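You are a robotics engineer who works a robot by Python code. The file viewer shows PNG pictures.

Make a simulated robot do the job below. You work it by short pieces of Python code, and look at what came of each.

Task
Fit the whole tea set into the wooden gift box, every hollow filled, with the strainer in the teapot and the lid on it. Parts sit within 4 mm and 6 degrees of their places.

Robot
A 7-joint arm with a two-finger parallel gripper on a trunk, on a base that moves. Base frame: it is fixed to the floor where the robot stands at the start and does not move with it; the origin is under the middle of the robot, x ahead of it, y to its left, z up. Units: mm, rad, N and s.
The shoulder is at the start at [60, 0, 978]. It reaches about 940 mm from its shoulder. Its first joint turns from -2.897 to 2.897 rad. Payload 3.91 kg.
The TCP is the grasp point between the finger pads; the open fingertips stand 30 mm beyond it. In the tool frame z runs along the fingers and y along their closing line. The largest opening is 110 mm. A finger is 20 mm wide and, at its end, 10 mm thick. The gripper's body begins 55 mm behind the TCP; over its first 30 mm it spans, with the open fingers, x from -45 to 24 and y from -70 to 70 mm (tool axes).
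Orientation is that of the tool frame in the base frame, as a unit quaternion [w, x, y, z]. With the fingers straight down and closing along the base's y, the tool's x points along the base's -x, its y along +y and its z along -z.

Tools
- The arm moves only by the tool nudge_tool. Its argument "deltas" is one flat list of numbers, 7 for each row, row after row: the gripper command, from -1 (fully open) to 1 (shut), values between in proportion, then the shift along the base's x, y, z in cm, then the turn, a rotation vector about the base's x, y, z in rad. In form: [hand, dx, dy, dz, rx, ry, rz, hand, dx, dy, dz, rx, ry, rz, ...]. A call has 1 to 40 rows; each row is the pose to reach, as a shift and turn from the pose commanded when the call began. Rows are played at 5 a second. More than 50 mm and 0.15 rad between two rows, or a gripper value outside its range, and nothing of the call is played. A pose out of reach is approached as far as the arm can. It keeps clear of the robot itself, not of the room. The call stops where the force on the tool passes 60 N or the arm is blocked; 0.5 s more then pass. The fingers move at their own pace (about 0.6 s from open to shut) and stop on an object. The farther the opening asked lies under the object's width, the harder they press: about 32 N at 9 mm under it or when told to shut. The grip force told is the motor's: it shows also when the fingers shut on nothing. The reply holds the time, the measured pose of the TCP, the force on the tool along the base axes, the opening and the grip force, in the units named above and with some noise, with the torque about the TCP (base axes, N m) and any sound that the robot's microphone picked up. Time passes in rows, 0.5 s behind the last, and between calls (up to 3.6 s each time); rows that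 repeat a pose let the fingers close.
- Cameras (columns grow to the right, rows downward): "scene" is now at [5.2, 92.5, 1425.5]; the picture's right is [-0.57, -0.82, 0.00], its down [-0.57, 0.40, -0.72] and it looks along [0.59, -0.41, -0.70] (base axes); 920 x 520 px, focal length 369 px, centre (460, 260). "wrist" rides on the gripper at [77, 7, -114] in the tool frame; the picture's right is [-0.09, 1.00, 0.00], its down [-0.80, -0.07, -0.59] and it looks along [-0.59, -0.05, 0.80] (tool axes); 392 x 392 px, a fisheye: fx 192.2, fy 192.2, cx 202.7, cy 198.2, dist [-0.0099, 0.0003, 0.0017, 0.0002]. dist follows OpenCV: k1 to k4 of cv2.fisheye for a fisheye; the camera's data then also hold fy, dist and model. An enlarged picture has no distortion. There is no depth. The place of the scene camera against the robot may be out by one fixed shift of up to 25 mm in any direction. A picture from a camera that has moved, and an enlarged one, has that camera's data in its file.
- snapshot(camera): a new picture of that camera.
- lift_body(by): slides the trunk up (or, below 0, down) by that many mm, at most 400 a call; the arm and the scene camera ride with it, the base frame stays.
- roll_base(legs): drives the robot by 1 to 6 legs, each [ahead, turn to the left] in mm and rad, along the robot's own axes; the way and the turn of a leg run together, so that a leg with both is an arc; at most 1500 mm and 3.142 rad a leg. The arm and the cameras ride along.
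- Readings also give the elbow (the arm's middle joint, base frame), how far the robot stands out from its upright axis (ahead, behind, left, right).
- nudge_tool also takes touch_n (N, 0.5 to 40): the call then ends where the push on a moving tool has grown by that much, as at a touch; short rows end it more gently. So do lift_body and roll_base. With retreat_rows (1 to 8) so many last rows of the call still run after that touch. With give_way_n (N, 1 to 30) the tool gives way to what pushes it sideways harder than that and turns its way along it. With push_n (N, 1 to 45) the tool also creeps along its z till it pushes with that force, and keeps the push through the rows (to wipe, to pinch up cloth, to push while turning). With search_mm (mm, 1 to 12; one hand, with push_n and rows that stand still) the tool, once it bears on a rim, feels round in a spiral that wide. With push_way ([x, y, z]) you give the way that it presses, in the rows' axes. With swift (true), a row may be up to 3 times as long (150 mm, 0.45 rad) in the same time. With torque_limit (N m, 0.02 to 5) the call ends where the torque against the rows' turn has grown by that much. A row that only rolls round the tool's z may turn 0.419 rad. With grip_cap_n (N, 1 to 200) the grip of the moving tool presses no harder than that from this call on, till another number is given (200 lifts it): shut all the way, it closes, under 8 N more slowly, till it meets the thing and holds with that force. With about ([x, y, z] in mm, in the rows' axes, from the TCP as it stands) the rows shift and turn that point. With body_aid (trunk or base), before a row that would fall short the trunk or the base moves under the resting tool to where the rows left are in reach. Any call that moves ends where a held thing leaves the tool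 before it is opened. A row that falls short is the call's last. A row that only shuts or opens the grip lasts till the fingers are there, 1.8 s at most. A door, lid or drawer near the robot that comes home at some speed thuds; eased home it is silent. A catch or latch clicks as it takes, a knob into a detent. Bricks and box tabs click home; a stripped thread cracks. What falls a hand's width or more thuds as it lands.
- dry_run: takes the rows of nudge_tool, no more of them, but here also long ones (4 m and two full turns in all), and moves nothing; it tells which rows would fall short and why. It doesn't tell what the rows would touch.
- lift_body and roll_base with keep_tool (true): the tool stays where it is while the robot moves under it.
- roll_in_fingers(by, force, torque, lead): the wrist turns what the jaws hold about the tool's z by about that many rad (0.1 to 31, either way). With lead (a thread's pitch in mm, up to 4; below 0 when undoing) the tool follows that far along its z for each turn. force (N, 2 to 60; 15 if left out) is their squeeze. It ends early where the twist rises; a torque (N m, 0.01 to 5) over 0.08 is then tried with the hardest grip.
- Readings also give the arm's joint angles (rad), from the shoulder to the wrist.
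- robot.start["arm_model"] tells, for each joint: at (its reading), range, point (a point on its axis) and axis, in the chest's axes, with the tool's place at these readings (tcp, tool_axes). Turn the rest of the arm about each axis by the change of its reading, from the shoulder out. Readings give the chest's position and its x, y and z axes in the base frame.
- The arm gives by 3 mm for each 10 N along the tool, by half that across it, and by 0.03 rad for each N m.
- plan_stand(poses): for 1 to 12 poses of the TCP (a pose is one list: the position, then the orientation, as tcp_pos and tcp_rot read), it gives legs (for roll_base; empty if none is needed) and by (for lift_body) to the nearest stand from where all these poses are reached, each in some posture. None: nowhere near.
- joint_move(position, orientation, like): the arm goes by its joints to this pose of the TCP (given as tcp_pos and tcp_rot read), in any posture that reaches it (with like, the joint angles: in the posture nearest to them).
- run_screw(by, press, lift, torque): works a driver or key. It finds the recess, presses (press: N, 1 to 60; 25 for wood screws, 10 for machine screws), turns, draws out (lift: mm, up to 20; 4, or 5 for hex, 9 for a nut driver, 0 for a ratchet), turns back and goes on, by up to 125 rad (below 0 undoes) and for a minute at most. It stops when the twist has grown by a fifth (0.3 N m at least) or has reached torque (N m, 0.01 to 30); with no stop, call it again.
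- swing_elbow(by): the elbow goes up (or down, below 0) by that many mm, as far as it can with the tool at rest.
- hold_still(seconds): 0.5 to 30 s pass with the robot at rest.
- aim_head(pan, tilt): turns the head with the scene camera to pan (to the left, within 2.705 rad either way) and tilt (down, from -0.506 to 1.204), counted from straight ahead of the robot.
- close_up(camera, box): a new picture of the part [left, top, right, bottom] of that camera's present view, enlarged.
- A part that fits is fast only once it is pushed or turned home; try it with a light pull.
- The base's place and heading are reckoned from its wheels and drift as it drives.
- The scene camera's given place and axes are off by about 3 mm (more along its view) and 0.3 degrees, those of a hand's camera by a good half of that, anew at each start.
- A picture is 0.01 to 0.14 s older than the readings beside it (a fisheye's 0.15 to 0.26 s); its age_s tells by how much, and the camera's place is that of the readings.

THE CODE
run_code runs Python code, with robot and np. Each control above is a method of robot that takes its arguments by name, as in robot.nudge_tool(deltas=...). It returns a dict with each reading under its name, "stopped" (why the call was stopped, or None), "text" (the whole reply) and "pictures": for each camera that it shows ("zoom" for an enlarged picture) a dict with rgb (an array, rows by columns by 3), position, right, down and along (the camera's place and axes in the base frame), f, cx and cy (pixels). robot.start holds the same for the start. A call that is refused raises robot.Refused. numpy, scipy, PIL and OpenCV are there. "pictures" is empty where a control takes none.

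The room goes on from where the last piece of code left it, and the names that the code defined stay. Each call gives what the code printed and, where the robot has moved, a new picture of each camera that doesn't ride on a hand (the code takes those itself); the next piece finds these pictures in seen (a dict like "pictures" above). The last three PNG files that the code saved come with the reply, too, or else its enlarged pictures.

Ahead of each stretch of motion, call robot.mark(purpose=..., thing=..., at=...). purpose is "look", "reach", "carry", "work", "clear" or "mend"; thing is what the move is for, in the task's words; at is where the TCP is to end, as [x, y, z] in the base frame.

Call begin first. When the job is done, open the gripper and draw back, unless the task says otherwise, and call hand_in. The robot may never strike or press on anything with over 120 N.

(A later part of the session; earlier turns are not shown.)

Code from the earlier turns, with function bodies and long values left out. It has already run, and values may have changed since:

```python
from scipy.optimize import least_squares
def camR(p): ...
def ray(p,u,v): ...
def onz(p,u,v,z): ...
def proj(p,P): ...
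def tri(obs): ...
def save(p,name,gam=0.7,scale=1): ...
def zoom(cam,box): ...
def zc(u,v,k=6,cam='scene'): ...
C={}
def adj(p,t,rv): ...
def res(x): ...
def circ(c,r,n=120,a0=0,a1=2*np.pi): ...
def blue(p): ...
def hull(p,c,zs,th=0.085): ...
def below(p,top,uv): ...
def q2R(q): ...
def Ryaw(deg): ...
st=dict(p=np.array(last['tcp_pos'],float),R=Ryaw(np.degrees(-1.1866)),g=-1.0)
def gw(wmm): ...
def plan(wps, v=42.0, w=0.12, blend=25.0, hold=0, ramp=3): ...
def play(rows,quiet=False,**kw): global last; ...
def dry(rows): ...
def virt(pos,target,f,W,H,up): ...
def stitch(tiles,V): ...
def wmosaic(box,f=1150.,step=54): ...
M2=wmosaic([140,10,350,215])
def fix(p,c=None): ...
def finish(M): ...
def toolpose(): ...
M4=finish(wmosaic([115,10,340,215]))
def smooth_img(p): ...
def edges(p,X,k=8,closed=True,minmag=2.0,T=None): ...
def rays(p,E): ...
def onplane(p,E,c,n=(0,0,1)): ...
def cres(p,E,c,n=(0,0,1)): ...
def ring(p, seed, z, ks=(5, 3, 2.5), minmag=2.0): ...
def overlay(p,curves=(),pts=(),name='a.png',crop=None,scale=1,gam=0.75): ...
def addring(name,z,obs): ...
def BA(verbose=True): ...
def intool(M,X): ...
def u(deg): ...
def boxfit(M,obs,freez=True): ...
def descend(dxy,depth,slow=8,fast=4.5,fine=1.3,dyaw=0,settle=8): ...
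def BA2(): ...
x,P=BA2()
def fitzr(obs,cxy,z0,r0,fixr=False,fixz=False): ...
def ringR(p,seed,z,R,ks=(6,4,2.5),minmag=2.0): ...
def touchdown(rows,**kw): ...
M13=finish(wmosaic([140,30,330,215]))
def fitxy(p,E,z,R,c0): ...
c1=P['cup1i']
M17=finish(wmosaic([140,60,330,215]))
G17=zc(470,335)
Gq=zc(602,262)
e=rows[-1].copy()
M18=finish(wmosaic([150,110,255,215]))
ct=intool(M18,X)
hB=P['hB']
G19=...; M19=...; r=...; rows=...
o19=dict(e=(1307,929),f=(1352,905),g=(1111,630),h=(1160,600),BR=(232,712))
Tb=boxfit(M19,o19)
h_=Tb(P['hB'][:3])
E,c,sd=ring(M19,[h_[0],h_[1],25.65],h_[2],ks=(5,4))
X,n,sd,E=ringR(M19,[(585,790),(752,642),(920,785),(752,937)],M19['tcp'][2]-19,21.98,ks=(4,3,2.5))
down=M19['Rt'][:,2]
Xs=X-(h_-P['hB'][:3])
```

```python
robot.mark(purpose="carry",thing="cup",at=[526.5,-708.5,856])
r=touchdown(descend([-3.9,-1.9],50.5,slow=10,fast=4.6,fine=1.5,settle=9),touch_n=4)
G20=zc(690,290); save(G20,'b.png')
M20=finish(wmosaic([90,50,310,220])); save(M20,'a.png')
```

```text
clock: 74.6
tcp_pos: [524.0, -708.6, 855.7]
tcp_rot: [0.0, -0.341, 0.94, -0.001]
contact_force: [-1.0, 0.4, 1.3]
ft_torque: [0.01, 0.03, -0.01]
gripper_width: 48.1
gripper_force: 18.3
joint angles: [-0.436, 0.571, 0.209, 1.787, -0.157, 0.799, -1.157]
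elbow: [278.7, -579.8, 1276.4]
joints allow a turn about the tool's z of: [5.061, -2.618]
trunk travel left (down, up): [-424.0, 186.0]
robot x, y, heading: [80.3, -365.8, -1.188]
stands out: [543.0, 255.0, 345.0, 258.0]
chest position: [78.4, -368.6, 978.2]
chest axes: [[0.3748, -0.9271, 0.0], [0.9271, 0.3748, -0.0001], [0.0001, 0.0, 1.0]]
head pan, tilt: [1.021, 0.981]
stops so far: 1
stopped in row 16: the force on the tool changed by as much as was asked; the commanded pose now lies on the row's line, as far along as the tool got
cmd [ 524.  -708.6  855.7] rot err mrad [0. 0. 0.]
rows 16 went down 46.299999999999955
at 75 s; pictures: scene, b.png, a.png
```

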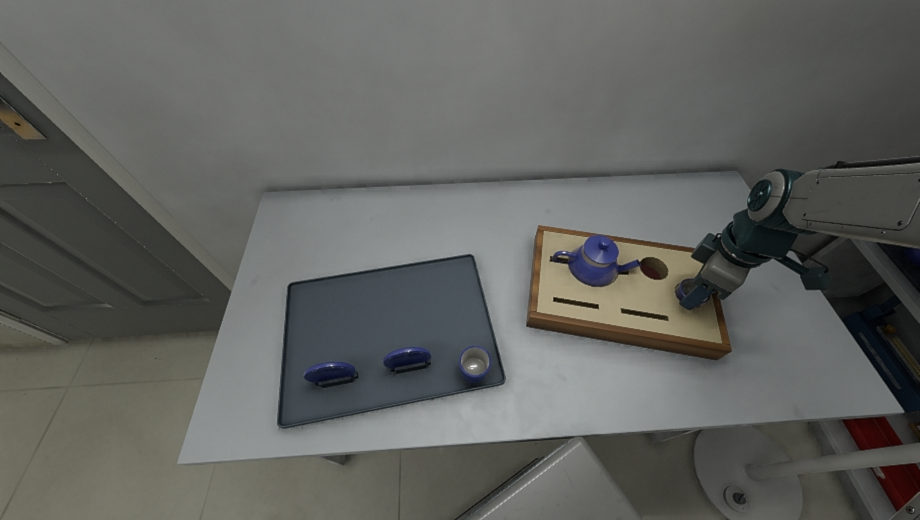

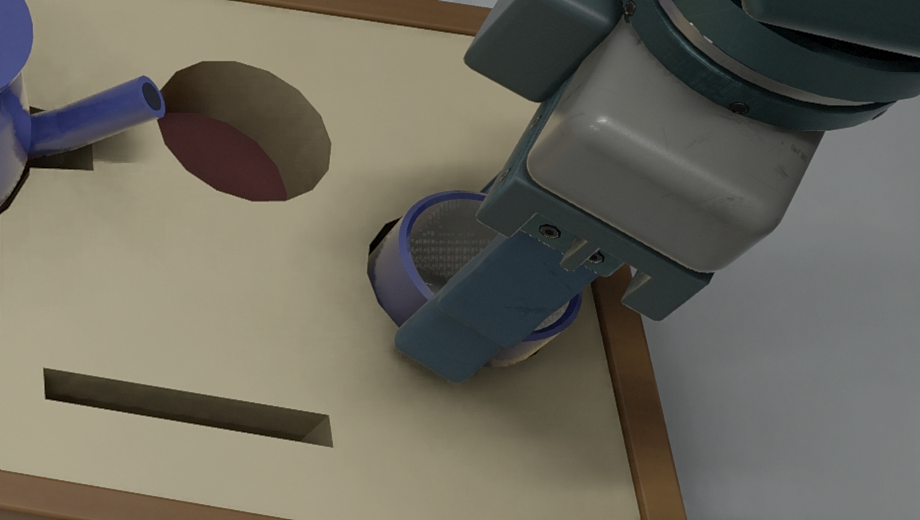

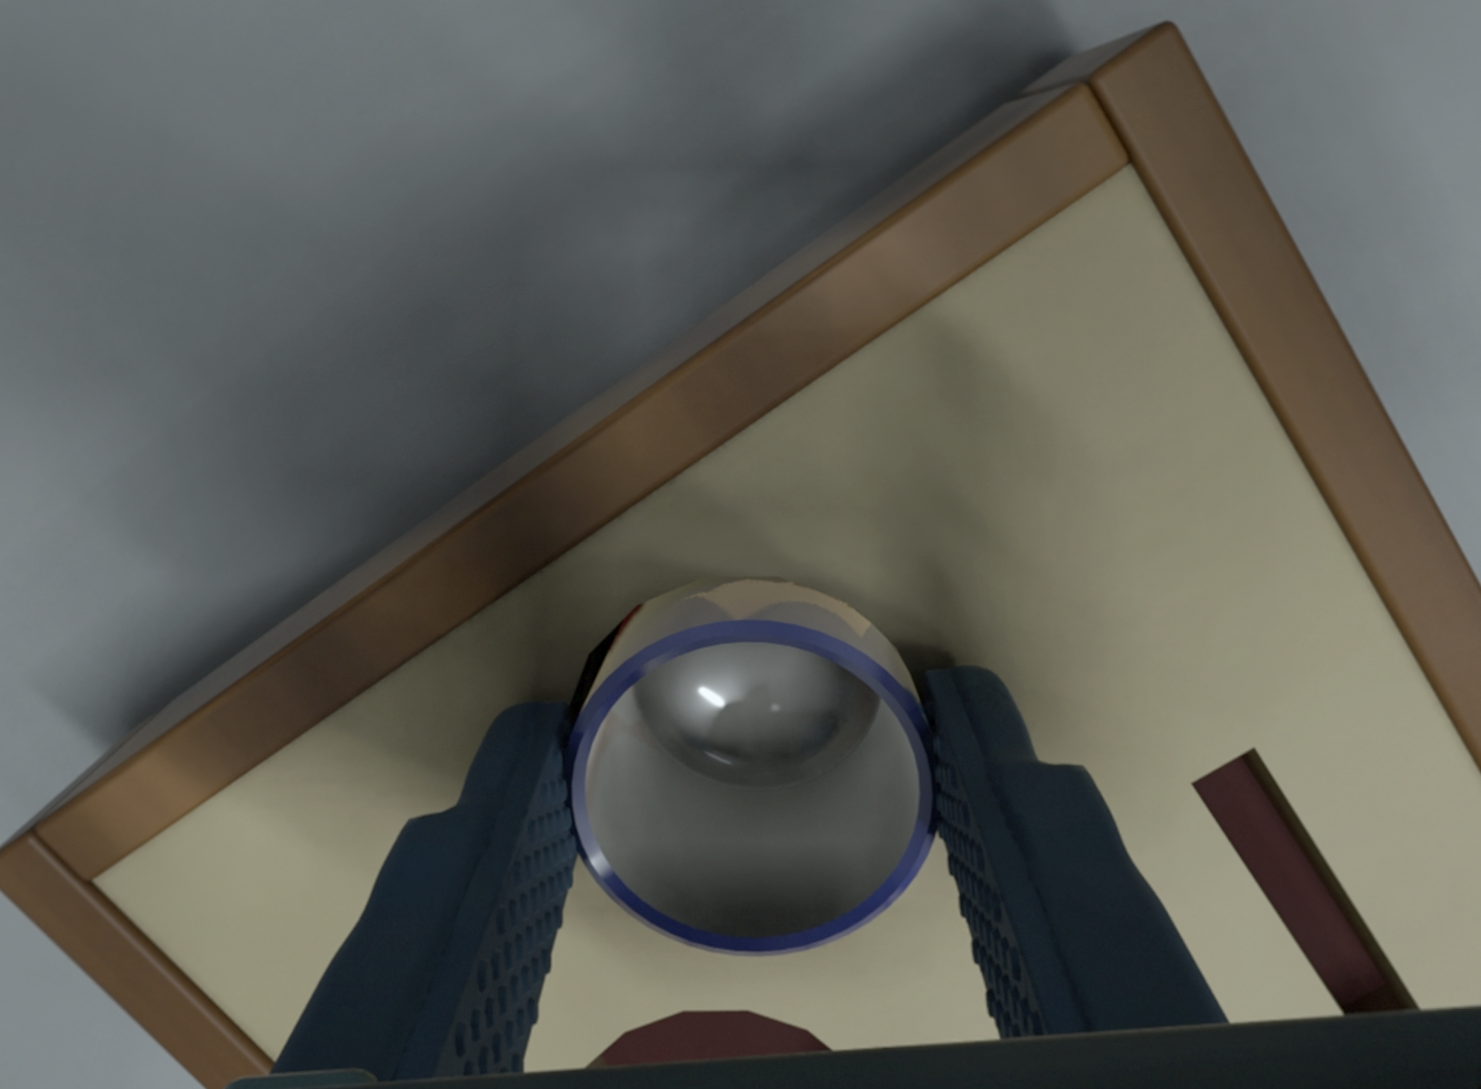

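```python
robot.mark(purpose="clear",thing="cup",at=[527,-708,900])
r=play([[gw(66),0.05,0,0,0,0,0]],quiet=True); print(r['gripper_width'],r['contact_force'],r['tcp_pos'])
assert r['gripper_width']>60
c2=P['cup2i']
robot.mark(purpose="reach",thing="second cup",at=[float(c2[0]),float(c2[1]),848])
rows=plan([(st['p']+[0,0,55],None,None),([c2[0],c2[1]-5,905],Ryaw(69.5),gw(72)),([c2[0],c2[1]-0.5,876],None,None)],v=42,blend=26,hold=2)
print(dry(rows)); r=play(rows)
M21=finish(wmosaic([130,80,280,215])); print(M21['tcp']); save(M21,'a.png',gam=0.7)
X,n,sd,E=ringR(M21,[c2[0],c2[1],22],c2[2],21.98,ks=(12,6,3)); print('cup',X,n,sd,X-M21['tcp'],intool(M21,X))
Gq=zc(690,290); save(Gq,'c.png')
```

```text
65.8 [0.7, 0.9, -0.5] [526.4, -708.8, 856.9]
every row is in reach
clock: 78.6
tcp_pos: [471.5, -312.3, 876.3]
tcp_rot: [0.001, -0.568, 0.823, 0.001]
contact_force: [-0.8, 0.3, -0.5]
mean force: [0.29, -0.45, -0.58]
ft_torque: [0.02, 0.0, -0.02]
gripper_width: 72.0
gripper_force: 0.0
joint angles: [-0.997, 0.318, 0.55, 2.197, -0.26, 0.686, -0.67]
elbow: [252.5, -435.4, 1326.4]
joints allow a turn about the tool's z of: [4.189, -3.142]
trunk travel left (down, up): [-424.0, 186.0]
robot x, y, heading: [80.3, -365.8, -1.188]
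stands out: [250.0, 255.0, 443.0, 258.0]
chest position: [78.3, -368.5, 978.2]
chest axes: [[0.3748, -0.9271, 0.0001], [0.9271, 0.3748, 0.0], [0.0, 0.0001, 1.0]]
head pan, tilt: [1.021, 0.981]
stops so far: 1
cmd [ 472.11 -312.35  876.  ] rot err mrad [ 2.78 -0.5  -4.82]
[ 473.13 -311.73  877.6 ]
cup [ 471.7  -310.63  830.52] 120 0.027973314393647548 [ -1.43   1.09 -47.09] [-0.53  1.78 47.08]
at 79 s; pictures: scene, a.png, c.png
```

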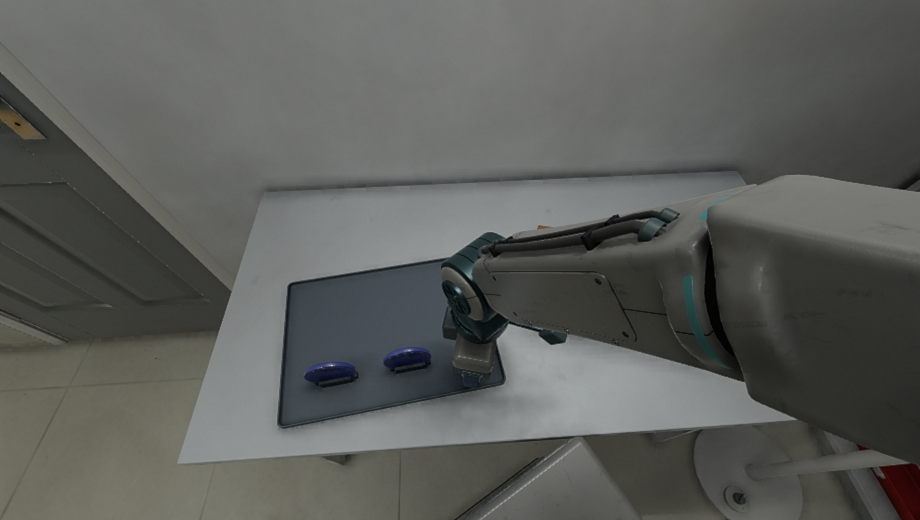

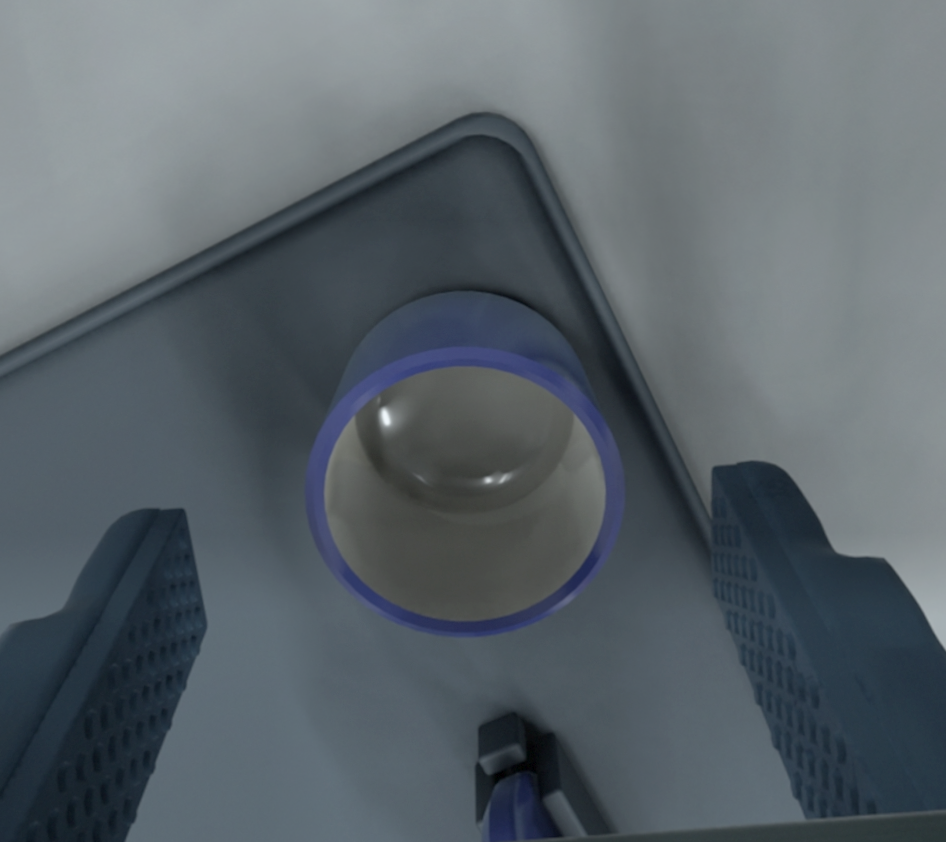

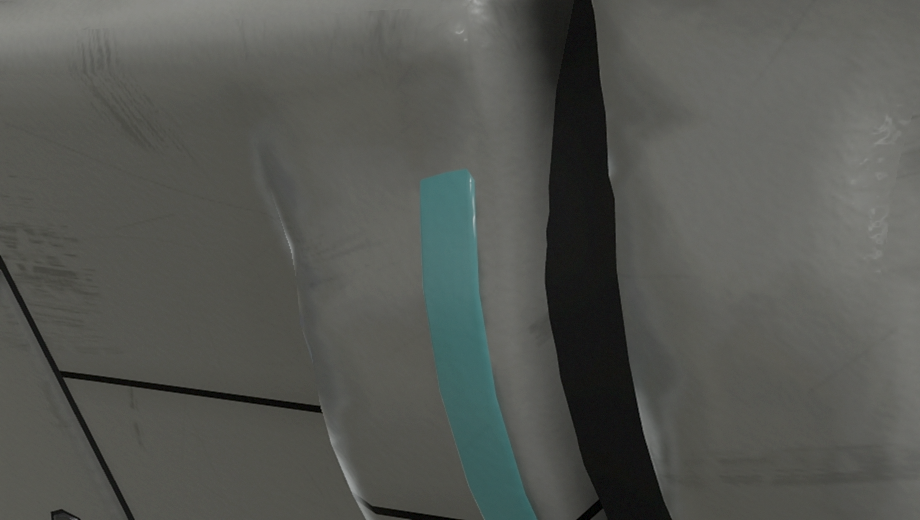

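```python
rows=plan([(st['p']+[-1.2,0.9,-28.3],None,None)],v=14,ramp=2,hold=1)
e=rows[-1].copy(); e[0]=1
r=play(np.vstack([rows,e,e,e]),grip_cap_n=22)
M22=finish(wmosaic([150,110,255,215])); X,n,sd,E=ringR(M22,[(154,400),(318,255),(481,395),(318,539)],M22['tcp'][2]-18.6,21.98,ks=(6,5,3)); ct=intool(M22,X); print('cup',X,n,sd,ct); save(M22,'c.png')
hA=P['hA']
if 45<r['gripper_width']<52 and np.linalg.norm(ct[:2])<3 and sd<0.13:
    tg=np.r_[hA[:2],0]-np.r_[st['R'].apply(ct)[:2],0]+[-0.7,0,0]
    robot.mark(purpose="carry",thing="second cup",at=[float(tg[0]),float(tg[1]),856])
    rows=plan([(st['p']+[0,0,82],None,None),([535,-590,945],None,None),(tg+[0,0,945],None,None),(tg+[0,0,900],None,None)],v=36,blend=30,hold=3)
    if r['gripper_force']<12: rows=np.vstack([[[1,0,0,0,0,0,0]]*2,rows])
    r=play(rows)
    M23=finish(wmosaic([100,30,330,220])); print(M23['tcp']); save(M23,'a.png',gam=0.7)
    G23=zc(660,270); save(G23,'b.png')
```

```text
clock: 81.2
tcp_pos: [470.8, -312.5, 847.9]
tcp_rot: [-0.001, -0.569, 0.822, 0.002]
contact_force: [-0.1, -0.7, 1.1]
mean force: [-0.25, 0.18, 0.46]
ft_torque: [-0.02, 0.0, 0.01]
gripper_width: 48.4
gripper_force: 18.7
joint angles: [-1.031, 0.38, 0.517, 2.22, -0.319, 0.614, -0.616]
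elbow: [275.7, -434.0, 1317.2]
joints allow a turn about the tool's z of: [4.189, -3.142]
trunk travel left (down, up): [-424.0, 186.0]
robot x, y, heading: [80.3, -365.8, -1.188]
stands out: [250.0, 255.0, 442.0, 258.0]
chest position: [78.4, -368.6, 978.2]
chest axes: [[0.3748, -0.9271, 0.0], [0.9271, 0.3748, -0.0002], [0.0001, 0.0001, 1.0]]
head pan, tilt: [1.021, 0.981]
stops so far: 1
cmd [ 470.91 -311.45  847.7 ] rot err mrad [ 2.15  3.92 -2.04]
cup [ 470.82 -310.69  829.2 ] 120 0.07931547981378863 [-0.72 -0.04 18.8 ]
clock: 85.2
tcp_pos: [588.2, -670.1, 900.6]
tcp_rot: [-0.001, -0.569, 0.822, 0.002]
contact_force: [-0.6, 0.0, 0.3]
mean force: [0.1, -0.38, -0.53]
ft_torque: [-0.02, -0.02, -0.01]
gripper_width: 48.4
gripper_force: 19.2
joint angles: [-0.485, 0.599, 0.333, 1.609, -0.225, 0.974, -1.506]
elbow: [293.2, -571.5, 1271.7]
joints allow a turn about the tool's z of: [5.411, -2.094]
trunk travel left (down, up): [-424.0, 186.0]
robot x, y, heading: [80.3, -365.8, -1.188]
stands out: [548.0, 255.0, 419.0, 258.0]
chest position: [78.5, -369.0, 979.2]
chest axes: [[0.3748, -0.9271, -0.0001], [0.9271, 0.3748, -0.0003], [0.0003, 0.0, 1.0]]
head pan, tilt: [1.021, 0.981]
stops so far: 1
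cmd [ 589.49 -670.36  900.  ] rot err mrad [ 2.15  3.92 -2.04]
[ 589.69 -669.86  900.59]
at 85 s; pictures: scene, c.png, a.png, b.png
```

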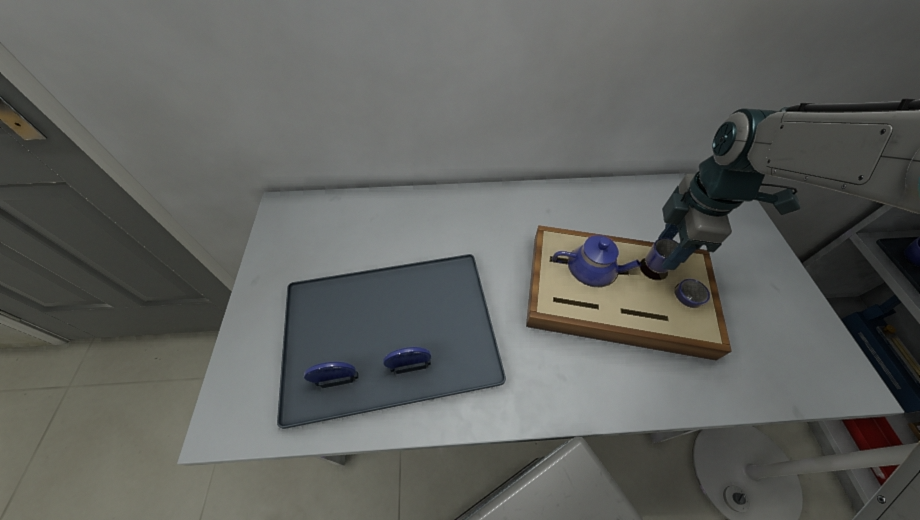

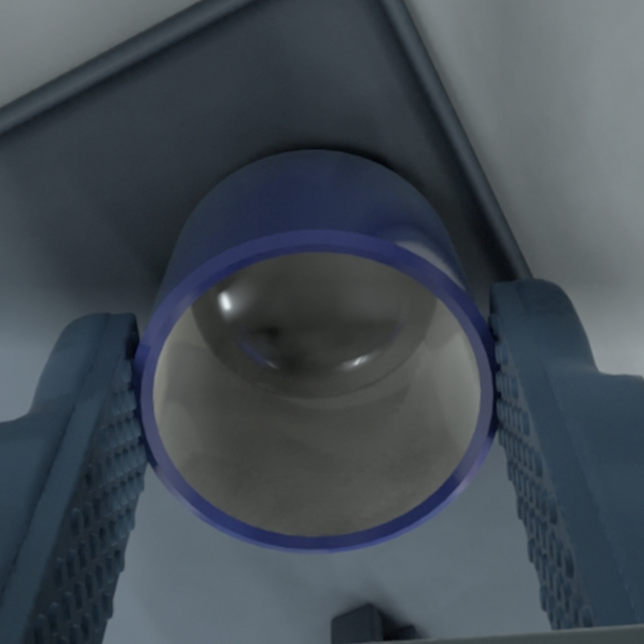

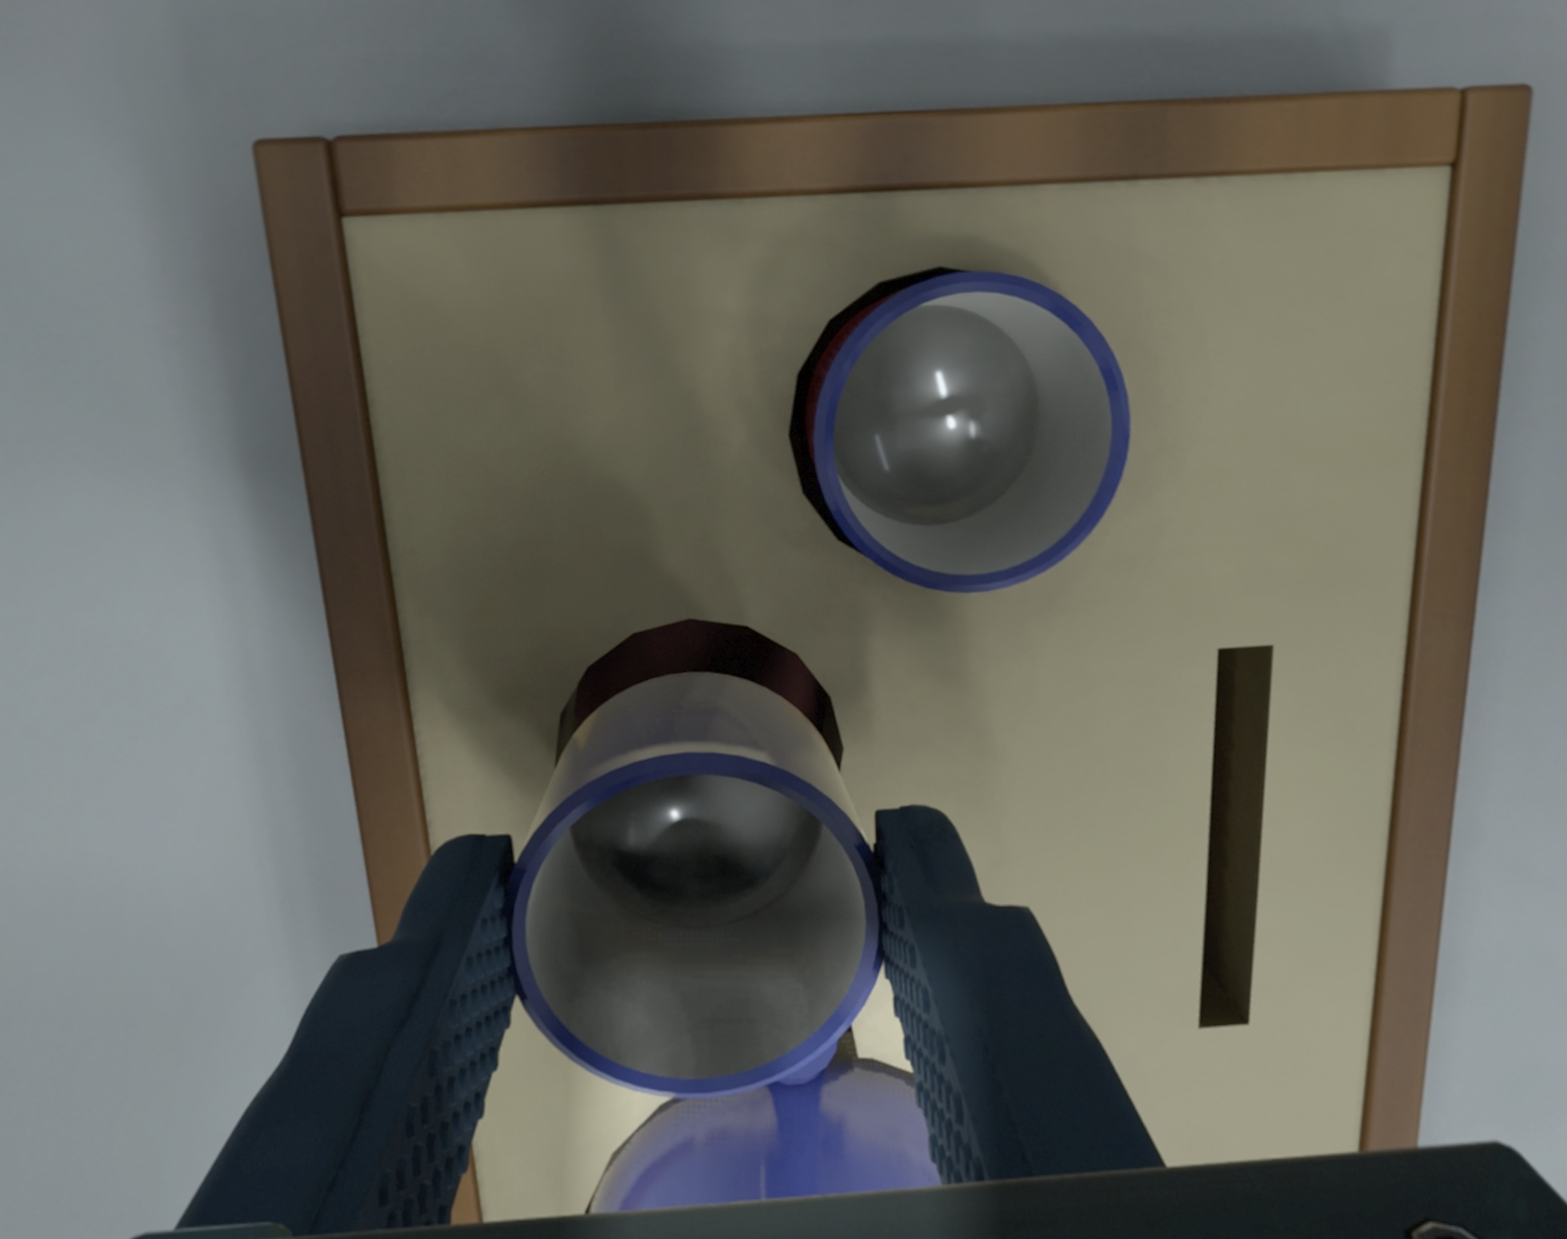

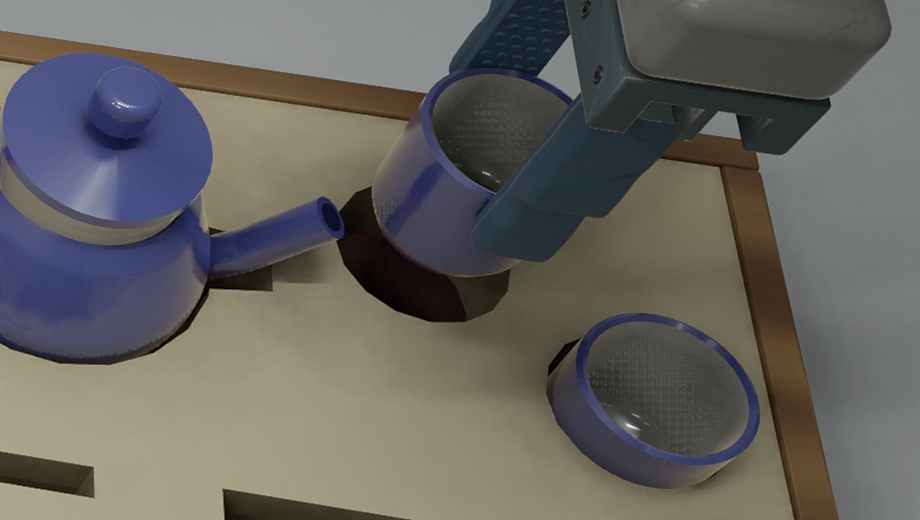

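```python
o23=dict(e=(1199,1027.5),f=(1249,1023.5),g=(1218,649),h=(1273,645.5),BR=(342,217))
Tb=boxfit(M23,o23); h_=Tb(P['hA'][:3]); print('hollow by box',h_)
E,c,sd=ring(M23,[h_[0],h_[1],25.65],h_[2],ks=(5,4)); E=E[E[:,1]<755]; print('direct',c,fitxy(M23,E,h_[2],25.65,h_))
X,n,sd,E=ringR(M23,[(525,925),(696,775),(866,920),(696,1078)],M23['tcp'][2]-19,21.98,ks=(4,3,2.5)); print('cup',X,n,sd,intool(M23,X))
down=M23['Rt'][:,2]; print('axis',1000*down,'at 20 below rim',X+20*down)
X1,n,sd,E=ringR(M23,[(833,435),(975,291),(1112,428),(970,575)],838,21.98,ks=(4,3,2.5)); print('cup1',X1,n,sd,X1-Tb(P['hB'][:3]))
Xs=X-(h_-P['hA'][:3]); print('cup in scene frame',Xs, ring(G23,[Xs[0],Xs[1],21.98],Xs[2],ks=(4,3))[1:])
```

```text
box shift [-0.31  0.13 -0.6   0.02] res [ 0.18 -0.1   0.17  0.55  0.01 -0.48 -0.5   0.12  0.14 -0.04 -0.06]
hollow by box [ 590.19 -669.54  821.26]
direct [ 590.13 -669.49   25.75] (array([ 590.06, -669.63]), 0.14976537179033028)
cup [ 589.86 -669.22  881.86] 120 0.08133169762216452 [-0.7  -0.02 18.73]
axis [  -5.15   -0.44 -999.99] at 20 below rim [ 589.76 -669.23  861.86]
cup1 [ 526.43 -706.12  837.17] 120 0.02803492162902902 [-1.77  1.02 15.9 ]
cup in scene frame [ 590.16 -669.37  882.46] (array([ 590.39, -669.03,   22.22]), 0.07240906637121947)
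at 85 s; pictures: none, as the robot has not moved
```

```python
r=touchdown(descend([0.1,-0.3],48.5,slow=9,fast=5,fine=1.5,settle=9),touch_n=4)
G24=zc(660,270); save(G24,'b.png')
M24=finish(wmosaic([100,30,330,220])); save(M24,'a.png')
Gs=zc(368,366); save(Gs,'c.png')
```

```text
clock: 88.5
tcp_pos: [589.5, -670.4, 856.3]
tcp_rot: [-0.002, -0.569, 0.822, 0.003]
contact_force: [-0.1, 0.2, 0.9]
ft_torque: [0.05, 0.06, -0.04]
gripper_width: 48.4
gripper_force: 18.5
joint angles: [-0.494, 0.661, 0.318, 1.642, -0.253, 0.883, -1.485]
elbow: [312.2, -585.2, 1258.8]
joints allow a turn about the tool's z of: [5.411, -2.094]
trunk travel left (down, up): [-424.0, 186.0]
robot x, y, heading: [80.3, -365.8, -1.188]
stands out: [549.0, 255.0, 420.0, 258.0]
chest position: [78.4, -369.0, 979.2]
chest axes: [[0.3748, -0.9271, 0.0], [0.9271, 0.3748, -0.0002], [0.0002, 0.0, 1.0]]
head pan, tilt: [1.021, 0.981]
stops so far: 1
stopped in row 14: the force on the tool changed by as much as was asked; the commanded pose now lies on the row's line, as far along as the tool got
cmd [ 589.5 -670.4  856.3] rot err mrad [0. 0. 0.]
rows 14 went down 43.700000000000045
at 89 s; pictures: scene, b.png, a.png, c.png
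```

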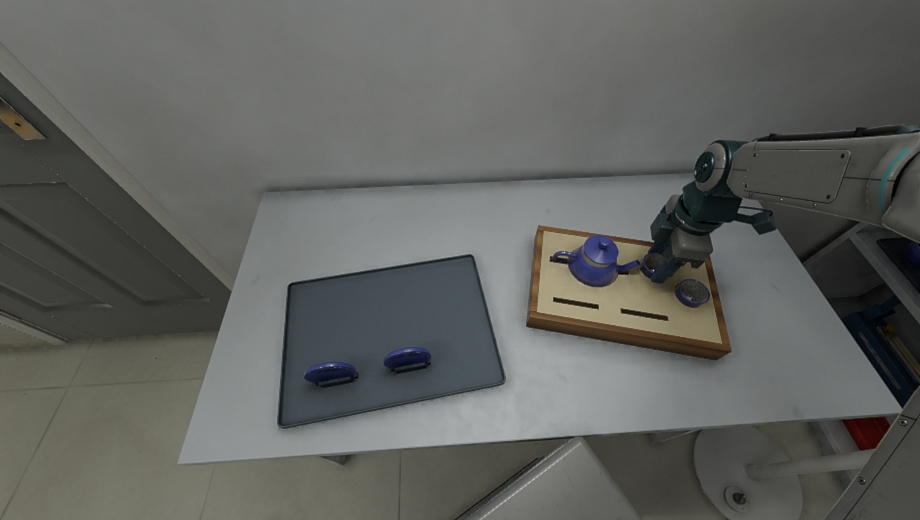

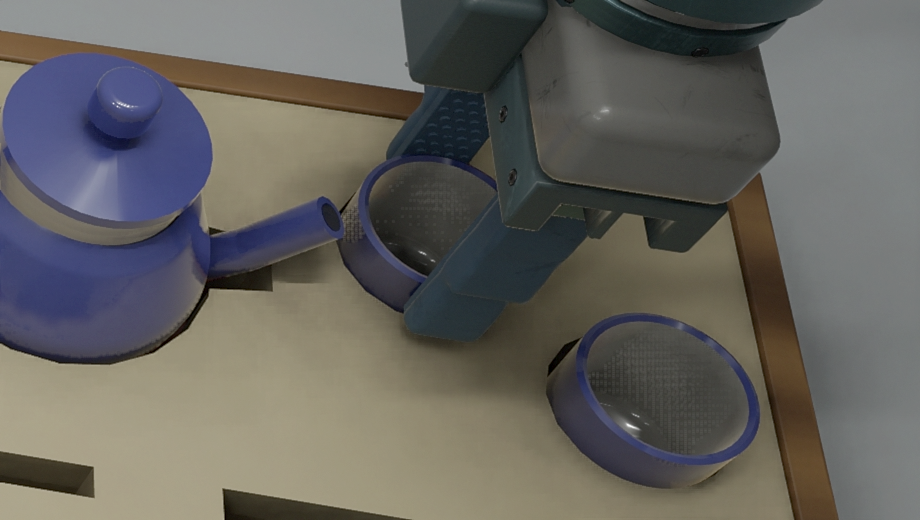

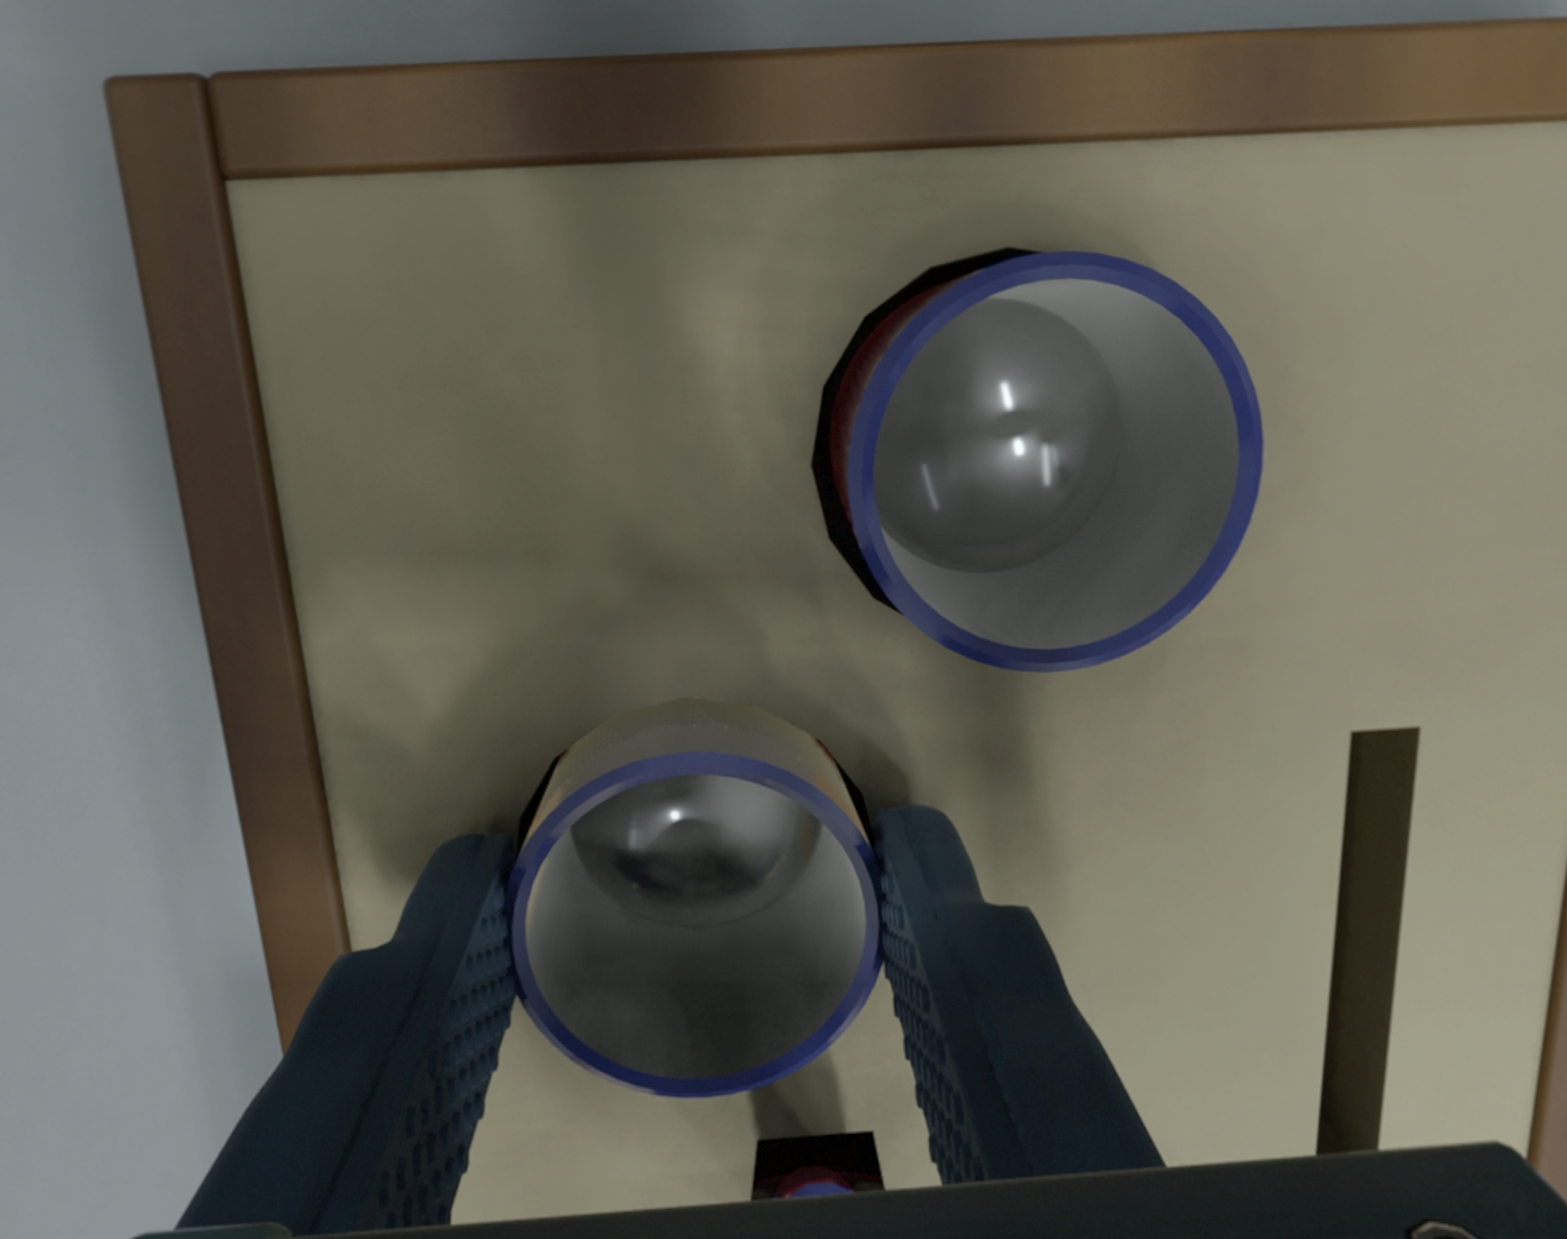

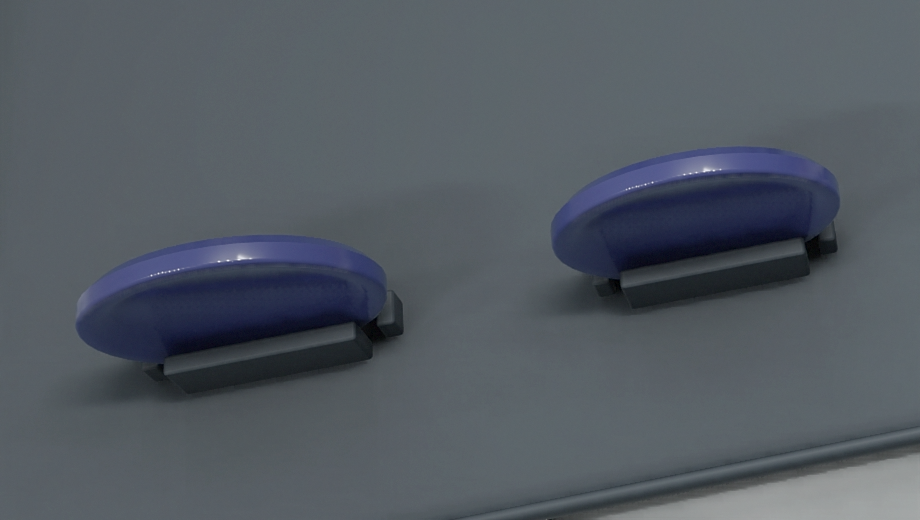

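```python
from scipy.spatial import ConvexHull
def sframe(yaw,lean):
    n=np.array([np.cos(np.radians(yaw))*np.cos(np.radians(lean)),np.sin(np.radians(yaw))*np.cos(np.radians(lean)),np.sin(np.radians(lean))])
    a=np.cross([0,0,1.],n); a/=np.linalg.norm(a); return n,a,np.cross(n,a)
def sauc(q,shp,N=96):
    n,a,b=sframe(q[3],q[4]); R,T_,t1,dr=shp; t=np.linspace(0,2*np.pi,N,endpoint=False); U=np.outer(np.cos(t),a)+np.outer(np.sin(t),b)
    return [np.array(q[:3])+o*n+rr*U for o,rr in ((-T_/2,R-0.5),(t1,R),(T_/2,R-dr))]
def hulld(pf,q,shp,E):
    uv=proj(pf,np.vstack(sauc(q,shp))); eq=ConvexHull(uv).equations
    return (E@eq[:,:2].T+eq[:,2]).max(1)
def hull_edges(p,q,shp,k,keep,minmag=1.5):
    pf=fix(p); X=np.vstack(sauc(q,shp,160)); uv=proj(pf,X); h=ConvexHull(uv).vertices; Xh=X[h]; Tt=np.roll(Xh,-1,0)-np.roll(Xh,1,0); m=keep(Xh)
    return edges(p,Xh[m],k,T=Tt[m],minmag=minmag)
shp=np.array([38.5,8.,1.0,4.]); Q1=np.array([494.,-88,822.3,1,0]); Q2=np.array([496.5,-209,822.3,1,0])
V1=[C['sauc'],M13,M2,M4]; V2=[C['sauc'],M17,M2,M4]
M13c=dict(M13); M13c['position']=M13['position']+(P['lid'][:3]-[575.85,-59.4,794.19]); V1[1]=M13c
M17c=dict(M17); M17c['position']=M17['position']+(P['cup1i'][:3]-[542.83,-315.01,828.31]); V2[1]=M17c
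for k in (14,10,6,4,3):
    O=[(0,p,hull_edges(p,Q1,shp,k,lambda X:X[:,2]>806)) for p in V1]+[(1,p,hull_edges(p,Q2,shp,k,lambda X:X[:,2]>806)) for p in V2]
    O=[(i,fix(p),E) for i,p,E in O]
    s=least_squares(lambda x:np.r_[np.concatenate([hulld(pf,x[5*i:5*i+5],x[10:],E) for i,pf,E in O]),(x[12]-1)*2,(x[13]-4)*2],np.r_[Q1,Q2,shp],loss='cauchy',f_scale=k/3,diff_step=None,x_scale=1.0)
    Q1,Q2,shp=s.x[:5],s.x[5:10],s.x[10:]
print(Q1,Q2,shp,np.median(np.abs(s.fun)))
overlay(C['sauc'],sauc(Q1,shp)+sauc(Q2,shp),name='a.png',crop=[50,120,870,410],scale=1.6)
overlay(M13c,sauc(Q1,shp),name='b.png',crop=[680,160,1080,740],scale=1.4)
overlay(M17c,sauc(Q2,shp),name='c.png',crop=[820,530,1239,930],scale=2)
```

```text
[494.06 -87.48 821.52   1.61   0.01] [ 496.97 -207.29  821.31    1.65   -0.29] [38.1   7.28  0.42  3.02] 0.7574672585784725
at 89 s; pictures: a.png, b.png, c.png
```

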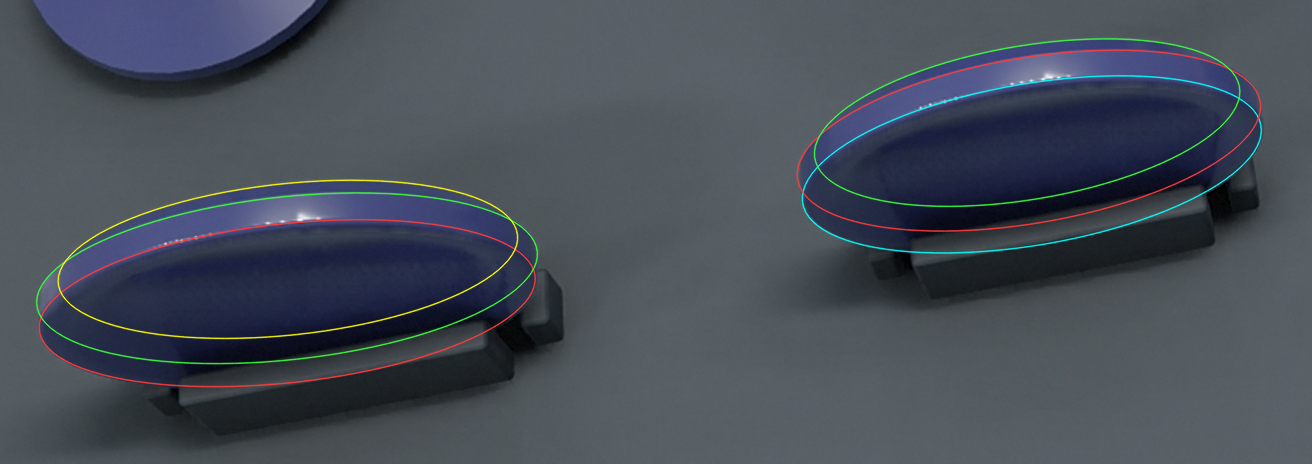

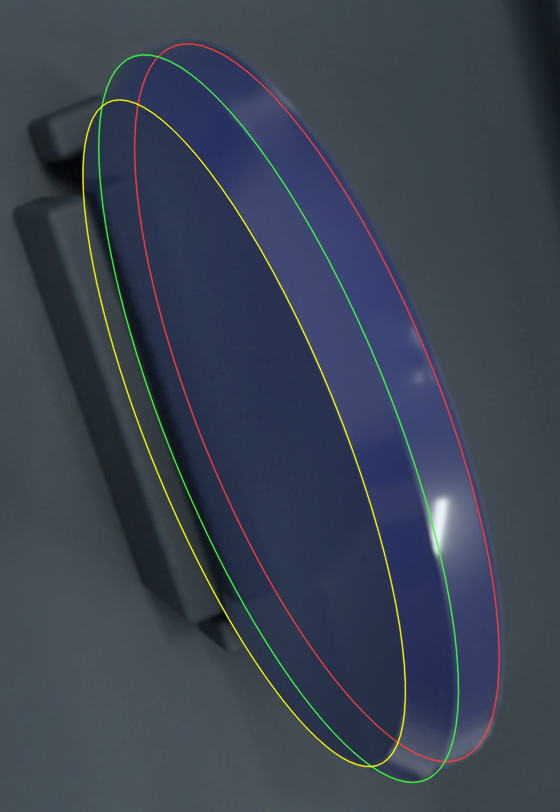

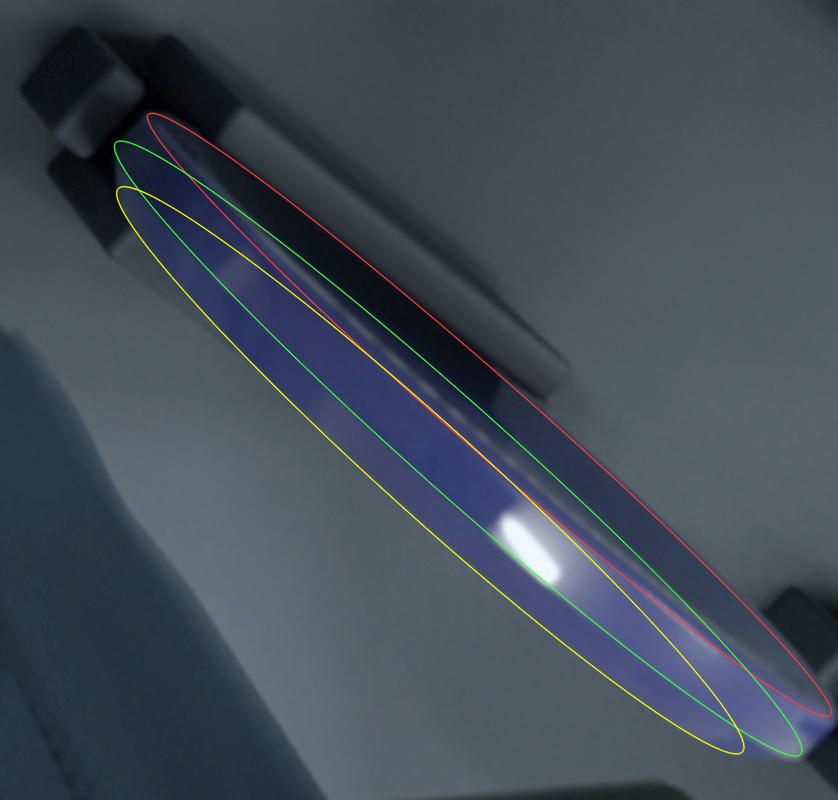

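```python
robot.mark(purpose="clear",thing="second cup",at=[589,-670,915])
r=play([[gw(65),0,0,0,0,0,0]],quiet=True); print(r['gripper_width'],r['contact_force'],r['tcp_pos'])
assert r['gripper_width']>59
robot.mark(purpose="reach",thing="saucer",at=[float(Q2[0]),float(Q2[1]),860])
rows=plan([(st['p']+[0,0,80],None,None),([530,-590,942],Ryaw(73),None),([Q2[0],Q2[1]-5,938],Ryaw(91.6),gw(32)),([Q2[0]-0.3,Q2[1]-0.3,906],None,None)],v=42,blend=28,hold=2)
print(dry(rows)); r=play(rows)
M25=finish(wmosaic([140,70,265,220])); print(M25['tcp'])
overlay(M25,sauc(Q2,shp),name='a.png',scale=1.4)
G25=zc(405,360); overlay(G25,sauc(Q2,shp),name='b.png')
```

```text
65.2 [0.2, -0.1, 0.4] [589.8, -670.3, 856.1]
every row is in reach
clock: 93.0
tcp_pos: [496.7, -207.2, 904.2]
tcp_rot: [-0.001, 0.717, -0.697, -0.002]
contact_force: [-0.6, 0.2, -0.6]
mean force: [-0.01, 0.44, 0.1]
ft_torque: [0.02, 0.0, -0.01]
gripper_width: 33.7
gripper_force: 0.0
joint angles: [-1.175, 0.422, 0.628, 1.965, -0.321, 0.853, -0.808]
elbow: [285.5, -405.2, 1313.8]
joints allow a turn about the tool's z of: [4.189, -2.793]
trunk travel left (down, up): [-424.0, 186.0]
robot x, y, heading: [80.3, -365.8, -1.188]
stands out: [250.0, 255.0, 508.0, 258.0]
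chest position: [78.5, -368.9, 979.3]
chest axes: [[0.3748, -0.9271, 0.0], [0.9271, 0.3748, -0.0003], [0.0002, 0.0001, 1.0]]
head pan, tilt: [1.021, 0.981]
stops so far: 1
cmd [ 496.67 -207.59  906.  ] rot err mrad [4.22 1.47 0.36]
[ 496.14 -205.93  904.3 ]
at 93 s; pictures: scene, a.png, b.png
```

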